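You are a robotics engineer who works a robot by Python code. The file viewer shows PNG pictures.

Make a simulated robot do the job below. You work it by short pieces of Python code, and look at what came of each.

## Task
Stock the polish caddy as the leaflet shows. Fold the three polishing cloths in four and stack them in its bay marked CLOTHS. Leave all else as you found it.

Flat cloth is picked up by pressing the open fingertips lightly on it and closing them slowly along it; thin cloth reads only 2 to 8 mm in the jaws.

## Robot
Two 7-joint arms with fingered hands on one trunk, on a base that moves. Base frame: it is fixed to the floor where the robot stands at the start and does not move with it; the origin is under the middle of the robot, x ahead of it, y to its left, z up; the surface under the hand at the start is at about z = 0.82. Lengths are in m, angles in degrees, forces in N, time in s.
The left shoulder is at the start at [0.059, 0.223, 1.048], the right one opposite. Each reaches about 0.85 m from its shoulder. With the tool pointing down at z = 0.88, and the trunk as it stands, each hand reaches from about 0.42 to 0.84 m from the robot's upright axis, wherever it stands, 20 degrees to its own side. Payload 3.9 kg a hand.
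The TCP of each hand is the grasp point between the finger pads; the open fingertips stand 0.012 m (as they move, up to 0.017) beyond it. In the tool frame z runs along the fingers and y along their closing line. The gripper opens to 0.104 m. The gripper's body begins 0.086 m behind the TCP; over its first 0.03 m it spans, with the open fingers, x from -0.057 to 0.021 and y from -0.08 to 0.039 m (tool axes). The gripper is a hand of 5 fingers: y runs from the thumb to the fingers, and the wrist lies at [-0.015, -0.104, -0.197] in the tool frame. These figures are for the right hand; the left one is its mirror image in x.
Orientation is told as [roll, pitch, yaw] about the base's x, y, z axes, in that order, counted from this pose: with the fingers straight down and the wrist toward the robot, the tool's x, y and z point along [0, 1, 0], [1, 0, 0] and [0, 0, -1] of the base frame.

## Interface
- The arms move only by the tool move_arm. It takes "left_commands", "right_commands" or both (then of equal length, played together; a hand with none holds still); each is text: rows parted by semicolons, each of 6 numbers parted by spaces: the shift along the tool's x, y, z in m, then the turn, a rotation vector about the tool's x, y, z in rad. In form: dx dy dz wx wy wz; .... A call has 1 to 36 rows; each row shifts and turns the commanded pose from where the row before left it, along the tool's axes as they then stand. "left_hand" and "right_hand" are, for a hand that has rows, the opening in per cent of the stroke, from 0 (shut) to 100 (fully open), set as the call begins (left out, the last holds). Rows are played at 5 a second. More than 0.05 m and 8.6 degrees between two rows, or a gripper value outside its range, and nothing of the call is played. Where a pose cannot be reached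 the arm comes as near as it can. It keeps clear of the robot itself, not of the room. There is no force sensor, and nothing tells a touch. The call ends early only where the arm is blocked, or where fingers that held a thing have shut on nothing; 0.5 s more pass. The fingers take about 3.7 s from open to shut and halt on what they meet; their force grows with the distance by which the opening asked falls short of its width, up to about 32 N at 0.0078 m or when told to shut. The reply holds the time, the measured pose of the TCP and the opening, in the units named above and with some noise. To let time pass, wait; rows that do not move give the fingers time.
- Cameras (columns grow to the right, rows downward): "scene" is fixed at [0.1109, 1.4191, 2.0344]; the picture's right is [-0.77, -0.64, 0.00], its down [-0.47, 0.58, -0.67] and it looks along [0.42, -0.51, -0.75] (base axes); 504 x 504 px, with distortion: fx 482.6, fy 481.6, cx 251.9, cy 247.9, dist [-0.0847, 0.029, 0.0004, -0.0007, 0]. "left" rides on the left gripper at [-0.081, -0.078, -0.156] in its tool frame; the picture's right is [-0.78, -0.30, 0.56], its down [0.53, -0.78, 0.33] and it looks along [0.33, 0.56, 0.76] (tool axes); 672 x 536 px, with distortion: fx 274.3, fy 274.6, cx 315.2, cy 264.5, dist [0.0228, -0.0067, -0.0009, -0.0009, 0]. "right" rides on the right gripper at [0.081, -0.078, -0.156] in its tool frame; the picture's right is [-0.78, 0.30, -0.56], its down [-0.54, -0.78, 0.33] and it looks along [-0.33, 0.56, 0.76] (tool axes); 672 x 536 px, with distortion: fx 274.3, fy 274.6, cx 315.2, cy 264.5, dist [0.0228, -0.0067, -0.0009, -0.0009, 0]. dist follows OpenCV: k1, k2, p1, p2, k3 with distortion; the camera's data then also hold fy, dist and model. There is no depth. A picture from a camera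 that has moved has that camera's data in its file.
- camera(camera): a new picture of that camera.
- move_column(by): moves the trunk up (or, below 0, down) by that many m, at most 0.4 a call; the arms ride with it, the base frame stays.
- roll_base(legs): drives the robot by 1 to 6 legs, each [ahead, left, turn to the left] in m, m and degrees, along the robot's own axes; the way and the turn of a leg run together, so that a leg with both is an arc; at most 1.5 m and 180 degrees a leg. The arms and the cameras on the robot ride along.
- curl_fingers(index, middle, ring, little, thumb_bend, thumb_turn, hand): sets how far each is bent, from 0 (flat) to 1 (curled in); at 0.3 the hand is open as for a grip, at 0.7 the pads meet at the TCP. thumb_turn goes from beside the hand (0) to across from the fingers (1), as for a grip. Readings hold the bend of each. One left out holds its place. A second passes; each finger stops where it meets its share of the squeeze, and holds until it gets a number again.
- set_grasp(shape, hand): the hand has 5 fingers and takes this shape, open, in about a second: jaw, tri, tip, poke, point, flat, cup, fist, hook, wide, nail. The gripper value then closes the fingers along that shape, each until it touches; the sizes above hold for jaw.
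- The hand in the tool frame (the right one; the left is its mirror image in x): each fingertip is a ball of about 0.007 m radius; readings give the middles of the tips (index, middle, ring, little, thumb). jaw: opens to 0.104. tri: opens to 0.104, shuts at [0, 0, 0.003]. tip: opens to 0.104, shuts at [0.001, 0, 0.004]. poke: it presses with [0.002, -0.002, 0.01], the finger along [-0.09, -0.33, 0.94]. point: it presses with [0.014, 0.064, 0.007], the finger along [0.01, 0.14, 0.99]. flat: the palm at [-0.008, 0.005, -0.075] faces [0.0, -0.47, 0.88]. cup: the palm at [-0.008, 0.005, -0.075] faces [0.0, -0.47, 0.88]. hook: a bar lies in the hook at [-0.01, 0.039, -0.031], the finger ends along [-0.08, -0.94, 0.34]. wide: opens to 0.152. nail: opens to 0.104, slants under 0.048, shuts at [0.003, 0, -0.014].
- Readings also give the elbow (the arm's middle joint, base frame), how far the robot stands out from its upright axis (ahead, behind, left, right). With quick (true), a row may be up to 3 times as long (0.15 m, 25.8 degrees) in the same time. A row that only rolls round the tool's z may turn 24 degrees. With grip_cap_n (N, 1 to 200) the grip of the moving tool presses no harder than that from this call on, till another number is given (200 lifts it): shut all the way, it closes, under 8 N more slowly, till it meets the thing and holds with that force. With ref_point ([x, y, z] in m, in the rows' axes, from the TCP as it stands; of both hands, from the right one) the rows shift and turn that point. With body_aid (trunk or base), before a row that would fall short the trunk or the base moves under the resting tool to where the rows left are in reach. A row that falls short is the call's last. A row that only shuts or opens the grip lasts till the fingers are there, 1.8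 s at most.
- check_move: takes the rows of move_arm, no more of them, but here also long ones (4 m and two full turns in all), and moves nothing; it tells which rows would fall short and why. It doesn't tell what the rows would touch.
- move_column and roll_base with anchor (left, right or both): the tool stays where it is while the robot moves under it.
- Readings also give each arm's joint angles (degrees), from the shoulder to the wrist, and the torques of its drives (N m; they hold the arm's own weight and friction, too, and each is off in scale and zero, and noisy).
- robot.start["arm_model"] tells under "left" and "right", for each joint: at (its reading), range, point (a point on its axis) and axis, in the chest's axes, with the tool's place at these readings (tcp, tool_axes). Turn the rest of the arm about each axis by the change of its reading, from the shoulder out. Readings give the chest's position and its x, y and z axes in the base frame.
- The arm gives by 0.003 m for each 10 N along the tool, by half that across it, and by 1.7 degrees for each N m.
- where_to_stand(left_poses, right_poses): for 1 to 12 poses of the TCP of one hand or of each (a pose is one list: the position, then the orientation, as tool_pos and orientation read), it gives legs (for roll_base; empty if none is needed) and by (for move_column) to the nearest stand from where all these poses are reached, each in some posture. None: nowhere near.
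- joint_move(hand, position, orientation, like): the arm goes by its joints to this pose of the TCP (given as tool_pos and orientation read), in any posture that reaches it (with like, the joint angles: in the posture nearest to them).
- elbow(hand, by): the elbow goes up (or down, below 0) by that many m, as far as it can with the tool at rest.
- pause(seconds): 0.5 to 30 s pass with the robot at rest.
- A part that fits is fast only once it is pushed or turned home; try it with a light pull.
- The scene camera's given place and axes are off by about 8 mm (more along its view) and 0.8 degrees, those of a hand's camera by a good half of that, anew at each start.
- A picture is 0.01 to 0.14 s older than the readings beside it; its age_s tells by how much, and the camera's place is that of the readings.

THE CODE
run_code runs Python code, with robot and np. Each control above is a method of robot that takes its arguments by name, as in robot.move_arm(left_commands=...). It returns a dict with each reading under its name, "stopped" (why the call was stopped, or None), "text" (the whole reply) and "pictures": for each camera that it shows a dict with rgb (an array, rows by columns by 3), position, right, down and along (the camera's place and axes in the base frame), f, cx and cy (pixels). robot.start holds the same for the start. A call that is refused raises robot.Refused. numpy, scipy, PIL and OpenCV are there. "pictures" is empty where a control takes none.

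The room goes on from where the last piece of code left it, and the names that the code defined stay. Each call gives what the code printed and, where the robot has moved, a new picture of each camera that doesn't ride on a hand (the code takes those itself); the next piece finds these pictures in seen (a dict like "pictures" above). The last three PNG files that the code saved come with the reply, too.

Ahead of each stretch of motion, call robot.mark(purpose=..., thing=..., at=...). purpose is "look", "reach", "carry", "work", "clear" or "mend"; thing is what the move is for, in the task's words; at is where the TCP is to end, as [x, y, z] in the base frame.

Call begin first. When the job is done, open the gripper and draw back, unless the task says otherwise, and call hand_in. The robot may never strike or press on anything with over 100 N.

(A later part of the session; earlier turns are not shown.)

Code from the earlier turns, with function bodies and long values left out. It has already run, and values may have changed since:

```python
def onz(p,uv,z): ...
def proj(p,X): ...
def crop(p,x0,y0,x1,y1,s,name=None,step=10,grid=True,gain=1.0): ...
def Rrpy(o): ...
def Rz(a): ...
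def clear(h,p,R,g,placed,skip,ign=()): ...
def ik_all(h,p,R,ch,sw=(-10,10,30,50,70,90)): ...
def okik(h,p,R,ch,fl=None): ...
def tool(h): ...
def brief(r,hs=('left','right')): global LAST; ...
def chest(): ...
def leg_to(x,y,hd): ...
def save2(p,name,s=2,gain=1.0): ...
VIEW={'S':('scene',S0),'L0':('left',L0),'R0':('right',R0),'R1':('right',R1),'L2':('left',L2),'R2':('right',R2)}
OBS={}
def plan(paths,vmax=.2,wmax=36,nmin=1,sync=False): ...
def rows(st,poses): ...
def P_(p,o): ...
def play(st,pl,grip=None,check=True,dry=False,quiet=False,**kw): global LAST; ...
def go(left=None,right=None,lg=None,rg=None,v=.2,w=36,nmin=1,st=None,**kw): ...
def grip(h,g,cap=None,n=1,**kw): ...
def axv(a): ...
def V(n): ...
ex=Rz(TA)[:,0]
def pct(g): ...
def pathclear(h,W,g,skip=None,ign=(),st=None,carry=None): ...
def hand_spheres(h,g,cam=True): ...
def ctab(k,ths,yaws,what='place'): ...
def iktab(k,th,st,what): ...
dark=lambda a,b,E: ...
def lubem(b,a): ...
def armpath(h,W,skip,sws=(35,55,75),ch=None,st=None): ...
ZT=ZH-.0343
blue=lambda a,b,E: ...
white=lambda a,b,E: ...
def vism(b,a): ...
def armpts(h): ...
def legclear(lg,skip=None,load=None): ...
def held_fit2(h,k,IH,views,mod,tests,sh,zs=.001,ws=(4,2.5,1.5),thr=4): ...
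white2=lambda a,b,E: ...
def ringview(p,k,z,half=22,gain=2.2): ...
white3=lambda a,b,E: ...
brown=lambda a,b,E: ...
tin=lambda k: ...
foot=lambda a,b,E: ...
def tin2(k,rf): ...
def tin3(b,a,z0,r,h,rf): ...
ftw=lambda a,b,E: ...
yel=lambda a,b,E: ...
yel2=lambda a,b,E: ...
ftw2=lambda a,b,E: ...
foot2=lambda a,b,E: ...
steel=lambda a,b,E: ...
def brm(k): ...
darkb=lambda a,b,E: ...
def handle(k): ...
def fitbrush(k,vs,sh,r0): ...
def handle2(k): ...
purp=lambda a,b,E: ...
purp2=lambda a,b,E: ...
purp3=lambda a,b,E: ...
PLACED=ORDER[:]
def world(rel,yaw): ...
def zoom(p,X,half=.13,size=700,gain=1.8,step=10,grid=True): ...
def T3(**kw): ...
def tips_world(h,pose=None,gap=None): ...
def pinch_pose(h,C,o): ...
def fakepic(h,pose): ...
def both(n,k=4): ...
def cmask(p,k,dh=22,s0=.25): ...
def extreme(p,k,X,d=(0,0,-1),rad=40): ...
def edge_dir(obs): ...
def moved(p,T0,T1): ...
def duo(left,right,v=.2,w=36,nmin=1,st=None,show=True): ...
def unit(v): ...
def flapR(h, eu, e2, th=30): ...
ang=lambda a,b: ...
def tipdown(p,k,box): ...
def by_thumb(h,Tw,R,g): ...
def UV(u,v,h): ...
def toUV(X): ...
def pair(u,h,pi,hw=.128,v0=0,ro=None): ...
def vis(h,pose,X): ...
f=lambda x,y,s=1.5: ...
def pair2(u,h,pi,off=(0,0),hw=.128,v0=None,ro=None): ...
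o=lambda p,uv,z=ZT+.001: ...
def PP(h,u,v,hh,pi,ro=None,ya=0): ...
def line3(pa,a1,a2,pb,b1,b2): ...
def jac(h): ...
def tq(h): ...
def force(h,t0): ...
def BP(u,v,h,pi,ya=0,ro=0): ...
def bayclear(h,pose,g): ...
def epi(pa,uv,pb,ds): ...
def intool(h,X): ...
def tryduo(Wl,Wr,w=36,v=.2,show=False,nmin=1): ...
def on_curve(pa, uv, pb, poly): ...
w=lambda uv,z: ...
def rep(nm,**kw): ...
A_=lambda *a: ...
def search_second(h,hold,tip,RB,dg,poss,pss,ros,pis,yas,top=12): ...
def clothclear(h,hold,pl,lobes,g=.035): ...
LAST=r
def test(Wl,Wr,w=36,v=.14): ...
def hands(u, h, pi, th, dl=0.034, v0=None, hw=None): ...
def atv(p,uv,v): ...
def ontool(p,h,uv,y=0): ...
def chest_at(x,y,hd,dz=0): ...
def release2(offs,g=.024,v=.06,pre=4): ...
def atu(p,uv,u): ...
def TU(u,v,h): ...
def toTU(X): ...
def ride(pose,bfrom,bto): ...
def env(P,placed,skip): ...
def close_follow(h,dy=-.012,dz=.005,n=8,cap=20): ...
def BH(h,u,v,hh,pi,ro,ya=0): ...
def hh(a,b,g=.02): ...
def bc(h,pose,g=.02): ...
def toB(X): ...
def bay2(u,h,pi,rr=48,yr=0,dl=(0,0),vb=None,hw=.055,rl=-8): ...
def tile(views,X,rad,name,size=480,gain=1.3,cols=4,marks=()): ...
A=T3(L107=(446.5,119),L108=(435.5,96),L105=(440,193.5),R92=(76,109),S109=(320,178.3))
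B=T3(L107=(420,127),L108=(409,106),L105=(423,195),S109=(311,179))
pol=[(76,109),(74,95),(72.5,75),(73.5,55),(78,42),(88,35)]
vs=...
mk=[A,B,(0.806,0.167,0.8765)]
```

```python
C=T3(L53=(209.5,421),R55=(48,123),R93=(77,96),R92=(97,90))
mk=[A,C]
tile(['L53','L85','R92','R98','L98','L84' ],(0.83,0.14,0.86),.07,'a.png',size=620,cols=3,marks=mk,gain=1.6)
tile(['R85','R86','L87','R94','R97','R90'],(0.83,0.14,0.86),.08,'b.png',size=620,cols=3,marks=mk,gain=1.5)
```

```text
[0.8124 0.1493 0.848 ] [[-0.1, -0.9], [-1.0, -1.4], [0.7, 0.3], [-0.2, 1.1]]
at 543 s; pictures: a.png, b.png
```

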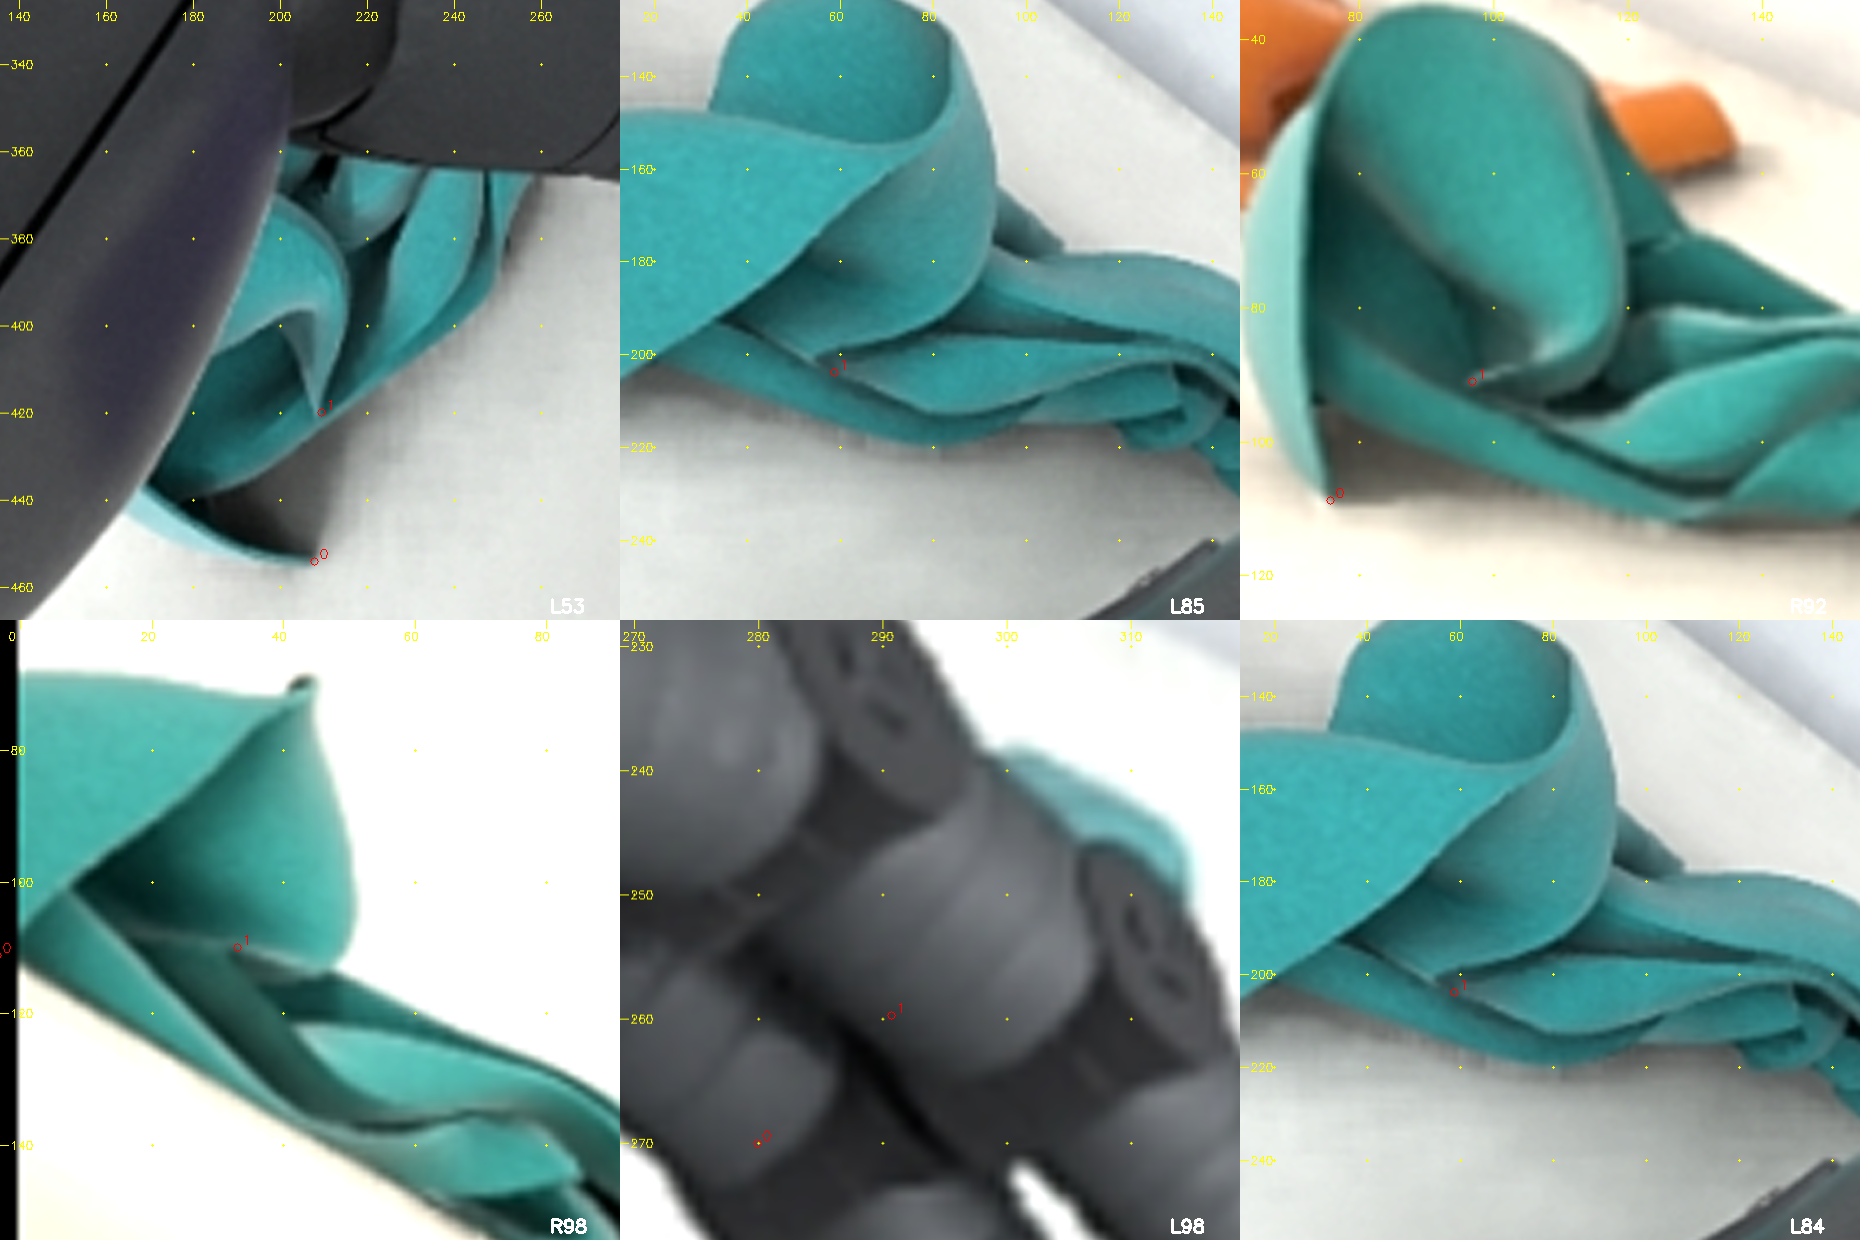

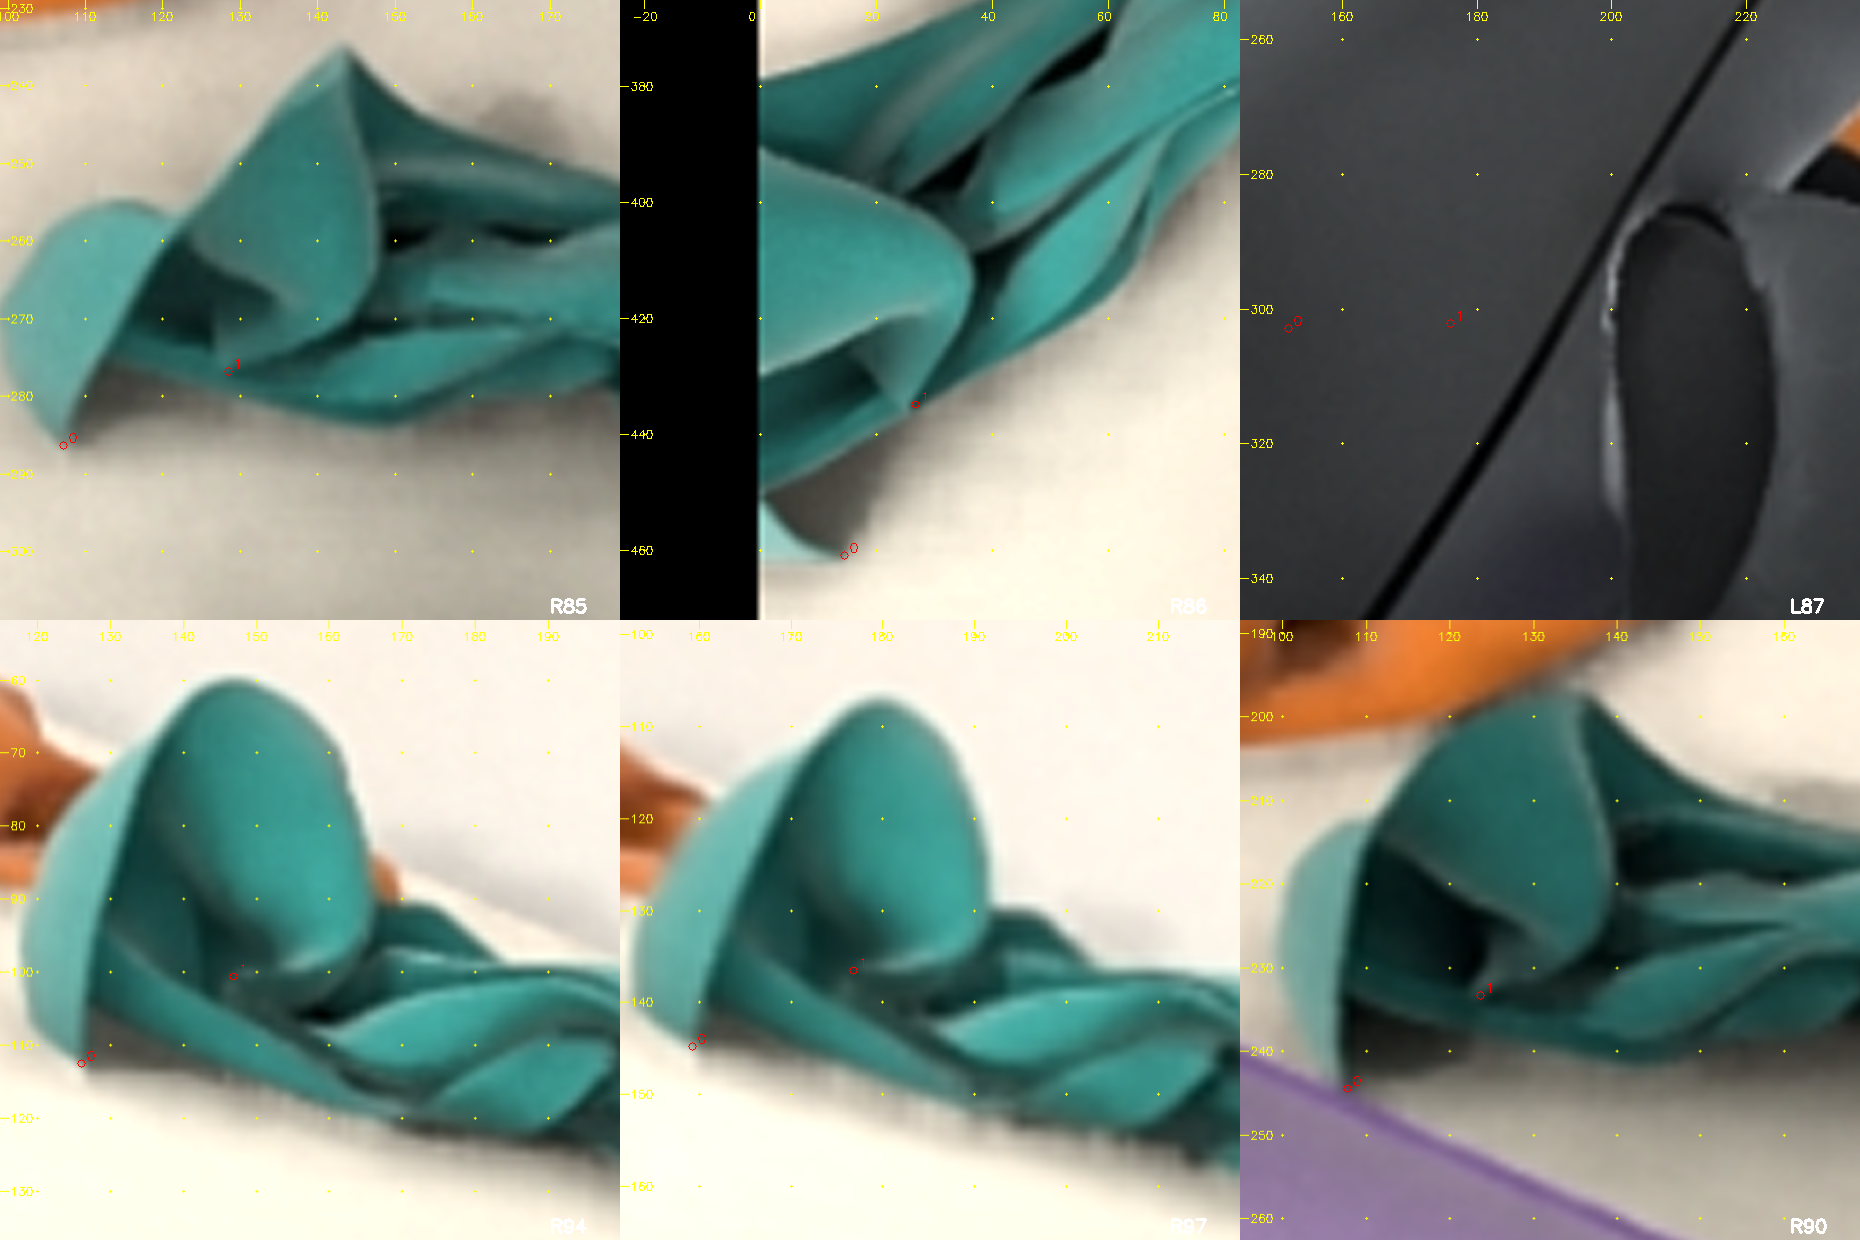

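```python
A=np.array([.790,.177,ZT]);eb=unit([.65,.76,0]);eup=unit([.25,-.15,.95]);PA=A+.016*eb+.034*eup;print(PA)
b0=np.array(LAST['robot x, y, heading']);c0=chest()
res=[]
for hd in(-20,-5,10):
  for bx in(.08,.13,.17):
    for by in(-.03,.07,.17,.27,.37):
      if (bx-(.3599+.0866*by))>-.19: continue
      c=chest_at(bx,by,hd);row=[]
      for ro,pi,ya in((60,0,-45),(60,0,-55),(60,0,-65),(60,-15,-55),(60,-15,-65)):
        Rr=Rrpy([ro,pi,ya]);row.append(round(min(okik('right',PA,Rr,c,0),okik('right',PA-.06*Rr[:,2],Rr,c,0))))
      res.append((hd,bx,by,row))
res.sort(key=lambda r:-sum(np.clip(r[3],-10,25)))
for r in res[:22]: print(r)
for ro in(50,55,60,65): print(ro,[round(clear('right',*pinch_pose('right',PA,[ro,pi,-55]),.026,PLACED,None)[0]*1000) for pi in(10,0,-15)])
```

```text
[0.809  0.184  0.8547]
(-20, 0.17, 0.37, [30, 30, 28, 30, 26])
(-5, 0.08, 0.37, [30, 30, 29, 30, 26])
(-5, 0.13, 0.37, [30, 30, 29, 30, 28])
(10, 0.08, 0.37, [30, 30, 30, 30, 28])
(10, 0.08, 0.27, [30, 30, 23, 28, 24])
(-5, 0.13, 0.27, [30, 30, 23, 28, 23])
(-5, 0.17, 0.27, [30, 30, 23, 21, 25])
(10, 0.08, 0.17, [30, 27, 22, 25, 20])
(-20, 0.13, 0.37, [30, 25, 22, 24, 19])
(-5, 0.17, 0.37, [30, 30, 29, 19, 20])
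(-5, 0.08, 0.27, [30, 27, 21, 23, 18])
(10, 0.13, 0.17, [30, 24, 17, 25, 21])
(10, 0.13, 0.37, [30, 30, 29, 19, 16])
(10, 0.13, 0.27, [30, 30, 23, 17, 17])
(-5, 0.17, 0.17, [29, 24, 17, 22, 16])
(-20, 0.17, 0.27, [26, 21, 16, 19, 14])
(10, 0.17, 0.07, [25, 18, 15, 21, 15])
(10, 0.17, 0.17, [30, 23, 17, 14, 14])
(10, 0.17, 0.37, [28, 19, 13, 19, 16])
(-5, 0.13, 0.17, [25, 20, 14, 17, 10])
(10, 0.13, 0.07, [25, 18, 12, 19, 11])
(10, 0.17, 0.27, [20, 14, 10, 17, 14])
50 [10, 13, 18]
55 [5, 8, 13]
60 [1, 4, 9]
65 [-3, -1, 4]
at 543 s; pictures: none, as the robot has not moved
```

```python
B3=np.array([.13,.23,-5.]);RT=Rrpy([60,-14,-58]);bcur=np.array(LAST['robot x, y, heading'])
SO=(PA-.085*RT[:,2]+[0,0,.085],RT);LS=(Rz(-5)@np.array([.46,.17,0])+[B3[0],B3[1],ZT+.32],Rrpy([-75,-5,5]))
c3=chest_at(*B3);print(okik('right',*SO,c3,0),okik('left',*LS,c3,0),vis('right',SO,A),vis('left',LS,A))
Wr=[ride(SO,B3,bcur)];Wl=[ride(LS,B3,bcur)];print(Wr[0][0],Wl[0][0])
Wl=[((.45,.48,1.10),[-35,-12,0])]+Wl
x=tryduo(Wl,Wr,v=.18,w=40,show=True)
print([round(clear('left',*q,.04,PLACED,None)[0]*1000) for q in x[1]['left']],[round(clear('right',*q,.03,PLACED,None)[0]*1000) for q in x[1]['right']])
```

```text
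30 18.017613765851976 ([318, 411], 'hand') ([267, 343], 'hand')
[0.5728 0.3892 0.981 ] [0.4352 0.5949 1.1422]
dist [128, 134, 150, 174, 195, 215, 234, 254, 274, 288, 295]
clear 49 rows 11
{'left': [28, 25, 22, 20, 18, 17, 16, 16, 16, 17, 18], 'right': [29, 28, 28, 28, 29, 30, 30, 30, 30, 30, 30]}
ok rows 11 dist 0.128 0.295
[61, 76, 94, 112, 124, 134, 142, 143, 144, 144, 144] [104, 103, 102, 101, 101, 101, 101, 100, 96, 93, 91]
at 543 s; pictures: scene
```

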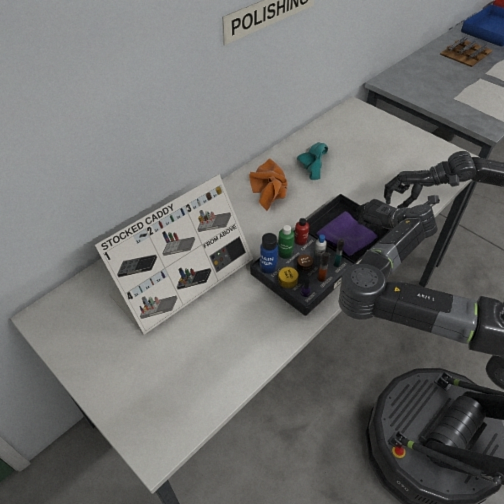

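```python
robot.mark(purpose='reach',thing='corner of the teal polishing cloth',at=SO[0].round(3).tolist())
play(*x,{'right':pct(.028),'left':pct(.036)})
lg=leg_to(*B3)
if legclear(lg)>.03: brief(robot.roll_base(legs=[lg]))
L,R,S=both(110,3)
save2(L,'a.png',1.5,1.3);save2(R,'b.png',2,1.2)
```

```text
t 545.9 stopped: None base [-0.0381, 0.4665, -5.1] chest [-0.0534, 0.4672, 1.1783]
  left [0.4341 0.5961 1.1411] [-75.2  -4.9   4.8] gap 0.0368 q [73.1, 81.1, -71.3, 126.8, 67.6, -11.1, 97.3] el [0.101, 0.997, 1.161]
  right [0.5725 0.3894 0.9814] [ 59.9 -14.2 -57.8] gap 0.0293 q [36.7, 6.3, -44.5, 98.3, -31.2, -71.1, 114.2] el [0.161, 0.2, 0.916]
  NOTE ["left joints allow a turn about the tool's z of: [360.0, -160.0]", "right joints allow a turn about the tool's z of: [50.0, -360.0]"]
leg [0.1883, -0.2208, 0.1] clear (np.float64(0.03868742107903003), 'table', np.float64(1.0))
t 548.6 stopped: None base [0.1345, 0.2282, -4.9] chest [0.116, 0.2318, 1.1783]
  left [0.6034 0.3625 1.1409] [-75.2  -4.9   5.1] gap 0.0368 q [73.1, 81.0, -71.2, 126.8, 67.5, -11.2, 97.4] el [0.269, 0.762, 1.161]
  right [0.7422 0.1566 0.9814] [ 59.9 -14.2 -57.6] gap 0.0293 q [36.7, 6.3, -44.5, 98.3, -31.2, -71.1, 114.2] el [0.331, -0.034, 0.916]
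at 549 s; pictures: scene, a.png, b.png
```

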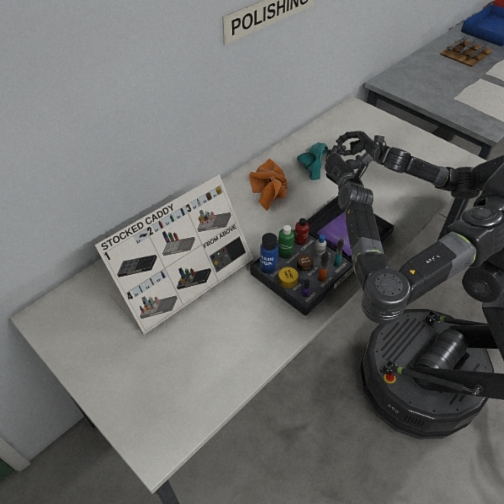

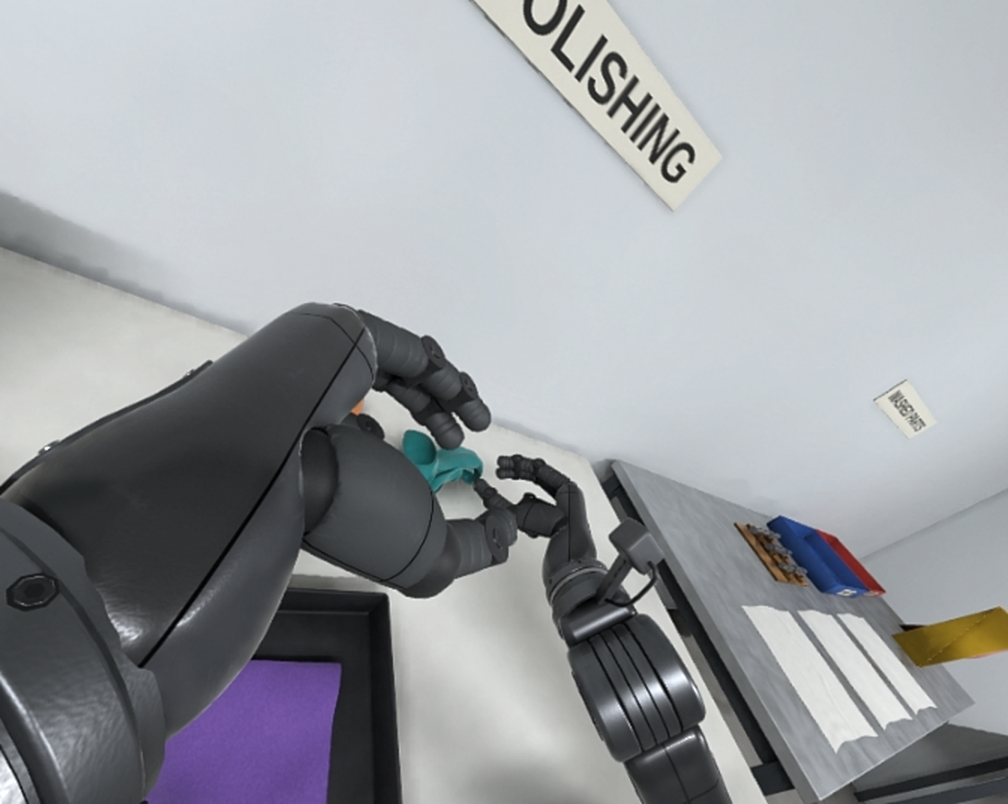

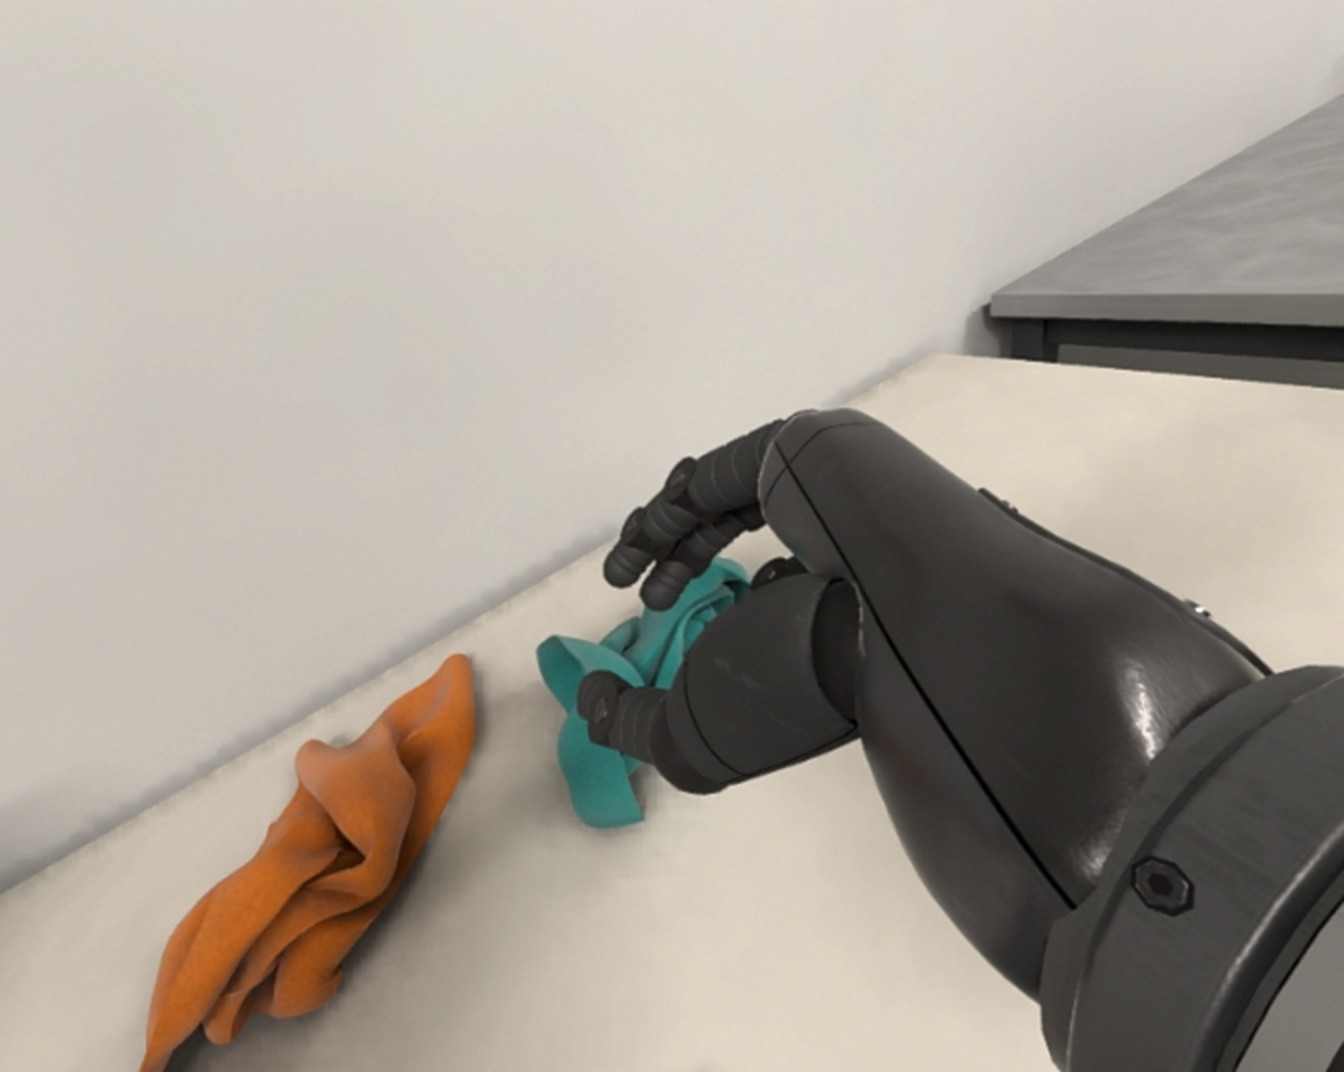

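```python
print(proj(R,A),proj(R,B))
PT=pinch_pose('right',PA,[60,-14,-58]);hdg=unit([np.cos(np.radians(52)),np.sin(np.radians(52)),0])
W=[(PT[0]-.05*hdg+[0,0,.035],RT),(PT[0]-.028*hdg+[0,0,.004],RT),PT]
st={'right':tool('right')};pl=plan({'right':[st['right']]+[P_(*a) for a in W]},.08,36,1)
c=robot.check_move(right_commands=rows(st['right'],pl['right']));print(c['text'])
for s in ik_all('right',*PT,chest()):
    if s['fl']==0: print(s['q'].round(),round(s['mg']),s['E'].round(3),s['sw'])
```

```text
[320.9613 410.2333] [290.6227 411.0619]
every row is in reach
right fingertips at the last pose, as now bent (base frame): [[0.824, 0.17, 0.866], [0.818, 0.162, 0.852], [0.751, 0.158, 0.86], [0.742, 0.151, 0.854], [0.798, 0.202, 0.849]]
[ 29. -19. -15.  63. -67. -34. 120.] 4 [0.301 0.103 0.912] -10
[ 33. -10. -31.  63. -56. -43. 128.] 13 [0.32  0.056 0.911] 10
[ 39.  -2. -48.  63. -46. -52. 137.] 21 [0.346 0.014 0.926] 30
[ 48.   3. -65.  63. -35. -59. 147.] 25 [ 0.375 -0.017  0.954] 50
[ 57.   6. -83.  63. -23. -64. 158.] 14 [ 0.404 -0.033  0.993] 70
[  68.    6. -101.   63.  -11.  -67.  169.] 3 [ 0.429 -0.034  1.037] 90
at 549 s; pictures: scene
```

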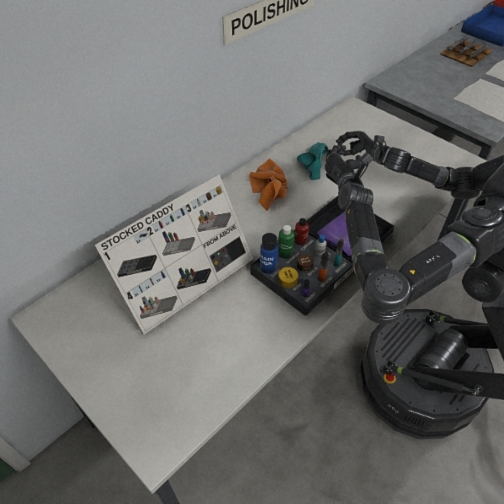

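```python
nW=np.array([.755,-.656,0]);PT=pinch_pose('right',PA-.002*nW+.001*hdg,[60,-14,-58])
W=[(PT[0]-.052*hdg+[0,0,.04],RT),(PT[0]-.03*hdg+[0,0,.005],RT),PT]
pathclear('right',W,.029)
robot.mark(purpose='reach',thing='corner of the teal polishing cloth',at=PT[0].round(3).tolist())
go(right=W,v=.07)
L,R,S=both(111,3)
crop(R,200,200,420,420,7,'a.png',gain=1.4);tile(['L111','S111'],PA,.09,'b.png',size=700,cols=2)
```

```text
Traceback (most recent call last):
  File "code8", line 26, in clear
    S=hand_spheres(h,g);P=S[:,:3]@R.T+p;D=env(P,placed,skip)
                                          ~~~^^^^^^^^^^^^^^^
  File "code251", line 3, in env
    D=_env2(P,placed,skip);v=(P-GT)@ey;u=.30-P[:,0];D['grey']=np.sqrt(np.maximum(P[:,2]-GT[2],0)**2+np.maximum(v,0)**2+np.maximum(u,0)**2);return D
  File "code53", line 5, in env
    D=_env(P,placed,skip)
  File "code30", line 6, in env
    D={};e0=PT['tabFL']@ex
            ~~^^^^^^^^^
TypeError: tuple indices must be integers or slices, not str
at 549 s; pictures: none, as the robot has not moved
```

```python
import gc
print(OBS['tabFL'],OBS['tabBL'])
def from_obs(n):
    o=OBS[n];it=o.items() if isinstance(o,dict) else o
    return [onz(V(v),np.array(uv,float),ZT) for v,uv in it]
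print(from_obs('tabFL'),from_obs('tabBL'))
```

```text
{'S': (152.0, 490.6666666666667), 'L2': (352.75, 296.75), 'L8': (401.75, 349.75), 'L13': (221.25, 510.75)} {'S': (10.666666666666666, 319.6666666666667), 'L2': (318.25, 62.75), 'L8': (337.25, 74.25), 'L13': (333.75, 121.25)}
[array([0.4751, 1.3367, 0.8222]), array([0.4785, 1.3384, 0.8222]), array([0.4789, 1.3368, 0.8222]), array([0.4824, 1.3349, 0.8222])] [array([1.144 , 1.2804, 0.8222]), array([1.1531, 1.2764, 0.8222]), array([1.1437, 1.2768, 0.8222]), array([1.1492, 1.2781, 0.8222])]
at 549 s; pictures: none, as the robot has not moved
```

```python
PT={'tabFL':np.array([.478,1.337,ZT]),'tabBL':np.array([1.147,1.278,ZT])};print(PT['tabFL']@ex)
PTe=pinch_pose('right',PA-.002*nW+.001*hdg,[60,-14,-58])
W=[(PTe[0]-.052*hdg+[0,0,.04],RT),(PTe[0]-.03*hdg+[0,0,.005],RT),PTe]
pathclear('right',W,.029)
robot.mark(purpose='reach',thing='corner of the teal polishing cloth',at=PTe[0].round(3).tolist())
go(right=W,v=.07)
L,R,S=both(111,3)
crop(R,200,200,420,420,7,'a.png',gain=1.4);tile(['L111','S111'],PA,.09,'b.png',size=700,cols=2)
```

```text
0.3584550324846257
hand 9 mm to table at 15/16
t 551.9 stopped: None base [0.1345, 0.2282, -4.9] chest [0.1165, 0.2318, 1.1782]
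  right [0.8056 0.1844 0.8559] [ 59.9 -14.2 -58.1] gap 0.0293 q [39.6, -1.6, -49.1, 63.6, -45.2, -53.2, 137.6] el [0.347, 0.011, 0.926]
  NOTE ["right joints allow a turn about the tool's z of: [60.0, -200.0]"]
at 552 s; pictures: scene, a.png, b.png
```

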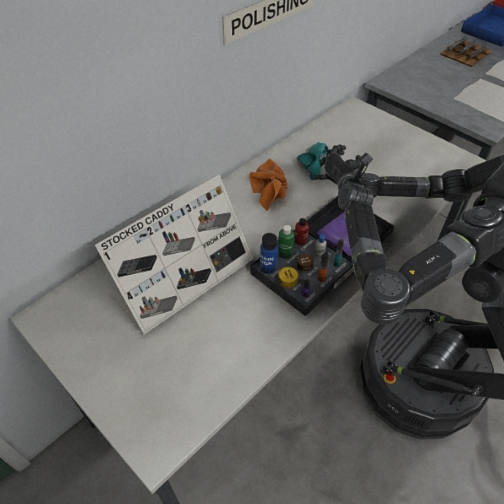

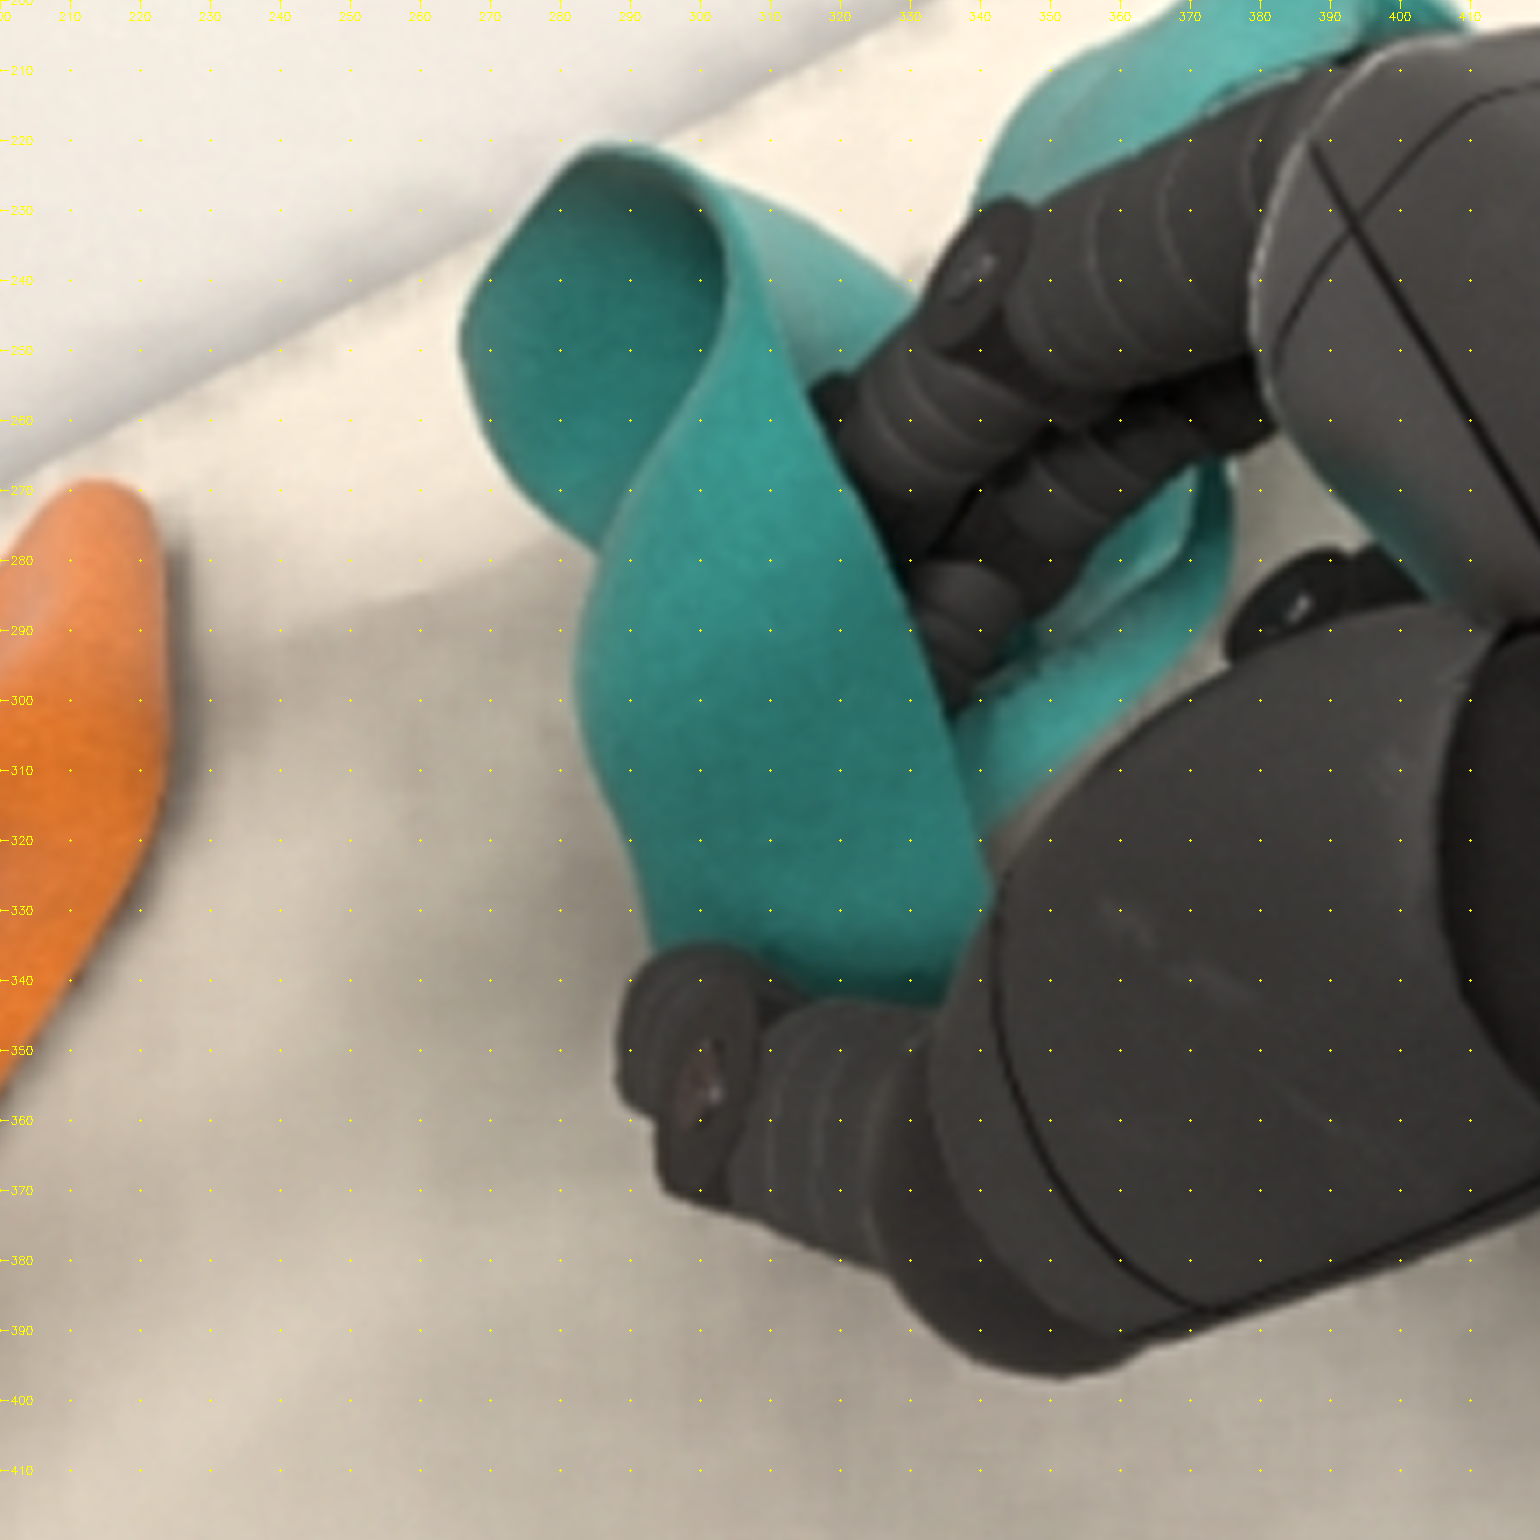

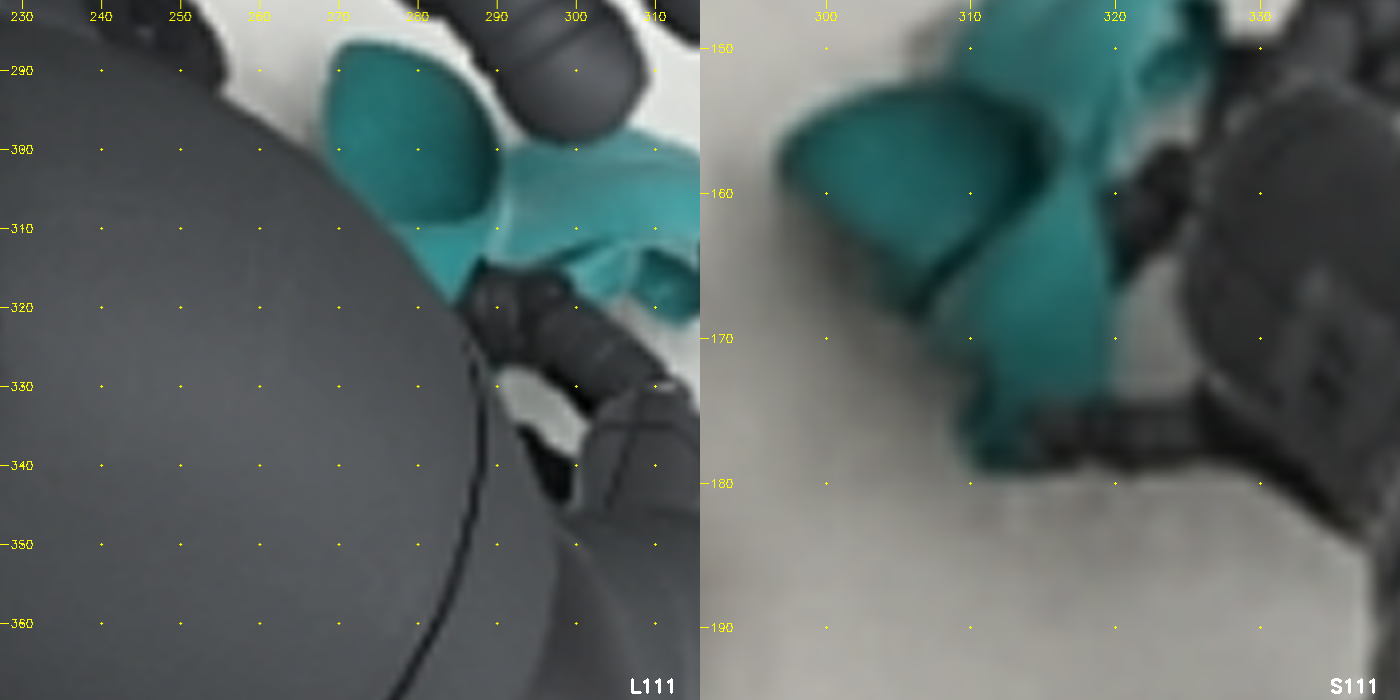

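```python
grip('right',0,cap=20)
L,R,S=both(112,3)
crop(R,200,200,420,420,7,'a.png',gain=1.4)
```

```text
t 554.3 stopped: None base [0.1345, 0.2282, -4.9] chest [0.1165, 0.2319, 1.1782]
  right [0.8058 0.1846 0.8559] [ 59.8 -14.2 -58.1] gap 0.0 q [39.6, -1.6, -49.0, 63.6, -45.1, -53.1, 137.6] el [0.347, 0.011, 0.926]
  NOTE ["right joints allow a turn about the tool's z of: [60.0, -200.0]"]
  tips [[0.0109, 0.001, 0.0038], [-0.0095, 0.0023, 0.0038], [-0.0254, -0.0062, -0.0611], [-0.0344, -0.0084, -0.0666], [-0.0002, -0.0061, 0.0041]] bend [0.71, 0.71, 0.99, 1.0, 0.7, 1.0]
at 554 s; pictures: scene, a.png
```

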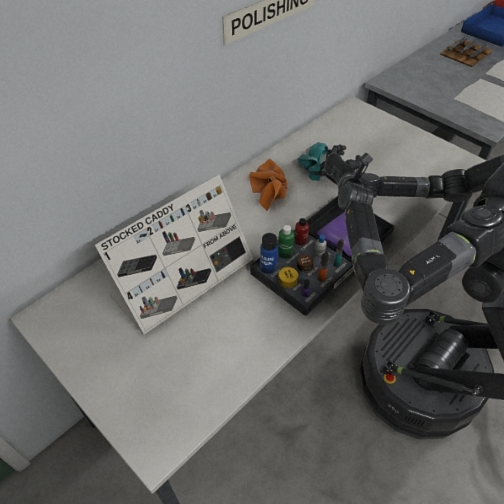

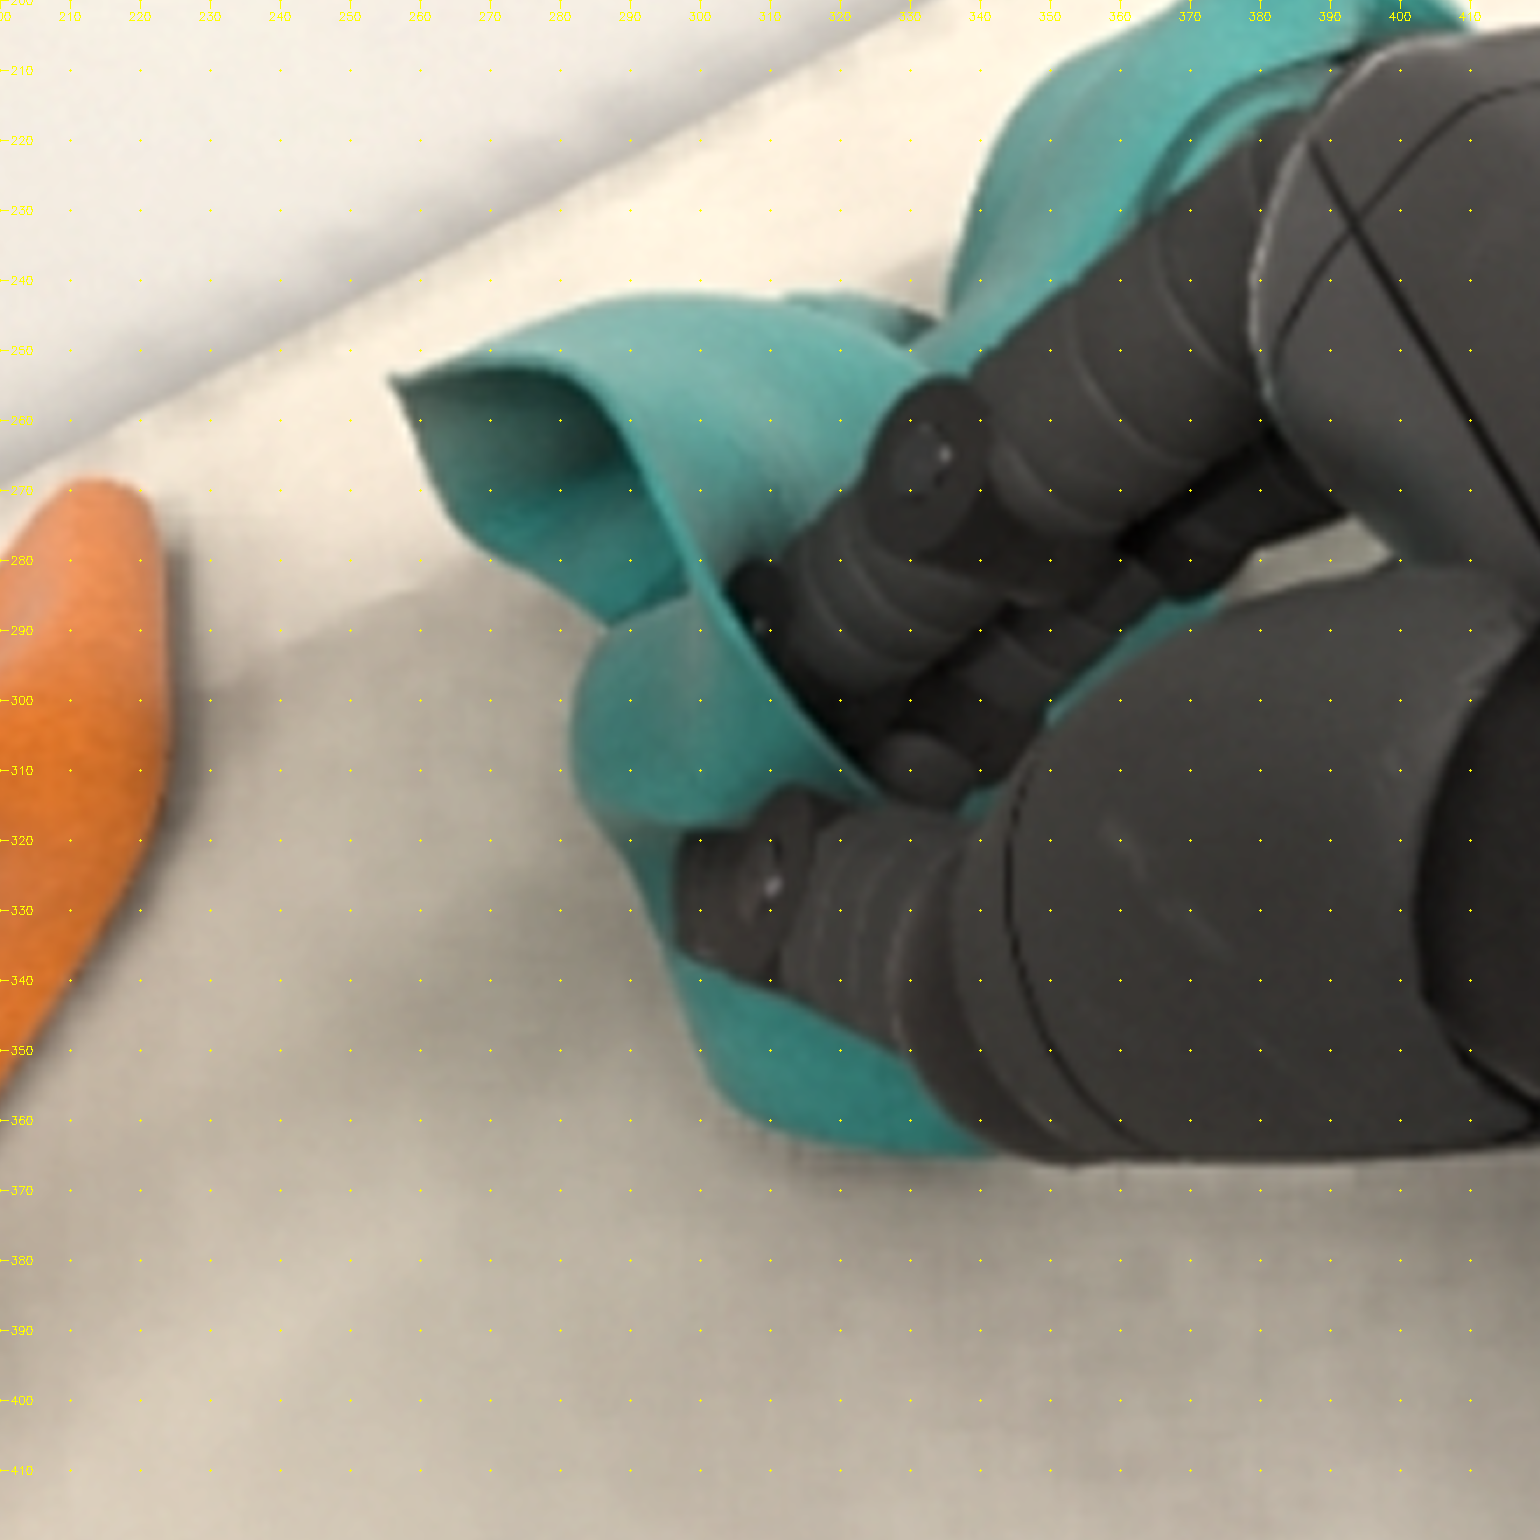

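```python
W=[((0.80,0.17,0.93),[45,-12,-45]),((0.78,0.12,1.08),[18,-8,-20]),((0.71,0.07,1.28),[0,-5,10])]
pl=go(right=W,v=.14,dry=True);ch=chest();print([round(okik('right',*q,ch,0)) for q in pl['right']])
robot.mark(purpose='carry',thing='teal polishing cloth',at=[0.71,0.07,1.28])
go(right=W,v=.14);brief(robot.pause(seconds=3))
L,R,S=both(113,3);lp=tool('right')[0]
save2(L,'a.png',2,1.3);save2(R,'b.png',2);crop(S,300,30,440,210,7,'c.png',gain=1.4)
```

```text
in reach, rows 18
[28, 30, 30, 30, 30, 30, 30, 30, 30, 30, 30, 30, 30, 30, 30, 30, 30, 30]
t 558.3 stopped: None base [0.1345, 0.2282, -4.9] chest [0.1169, 0.2311, 1.1774]
  right [0.7099 0.0687 1.2792] [ 0.2 -4.9 10. ] gap 0.0 q [99.1, 14.2, -37.6, 69.3, 49.8, -104.9, 21.5] el [0.446, -0.091, 1.231]
  NOTE ["right joints allow a turn about the tool's z of: [90.0, -70.0]"]
t 561.9 stopped: None base [0.1345, 0.2282, -4.9] chest [0.1171, 0.2311, 1.1774]
  left [0.604  0.362  1.1408] [-75.2  -4.9   5.1] gap 0.0368 q [73.3, 81.1, -71.2, 126.8, 67.8, -11.2, 97.2] el [0.269, 0.762, 1.16]
  right [0.7101 0.0686 1.279 ] [ 0.2 -4.9 10. ] gap 0.0 q [99.1, 14.2, -37.6, 69.3, 49.8, -104.9, 21.6] el [0.446, -0.091, 1.231]
at 563 s; pictures: scene, a.png, b.png, c.png
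```

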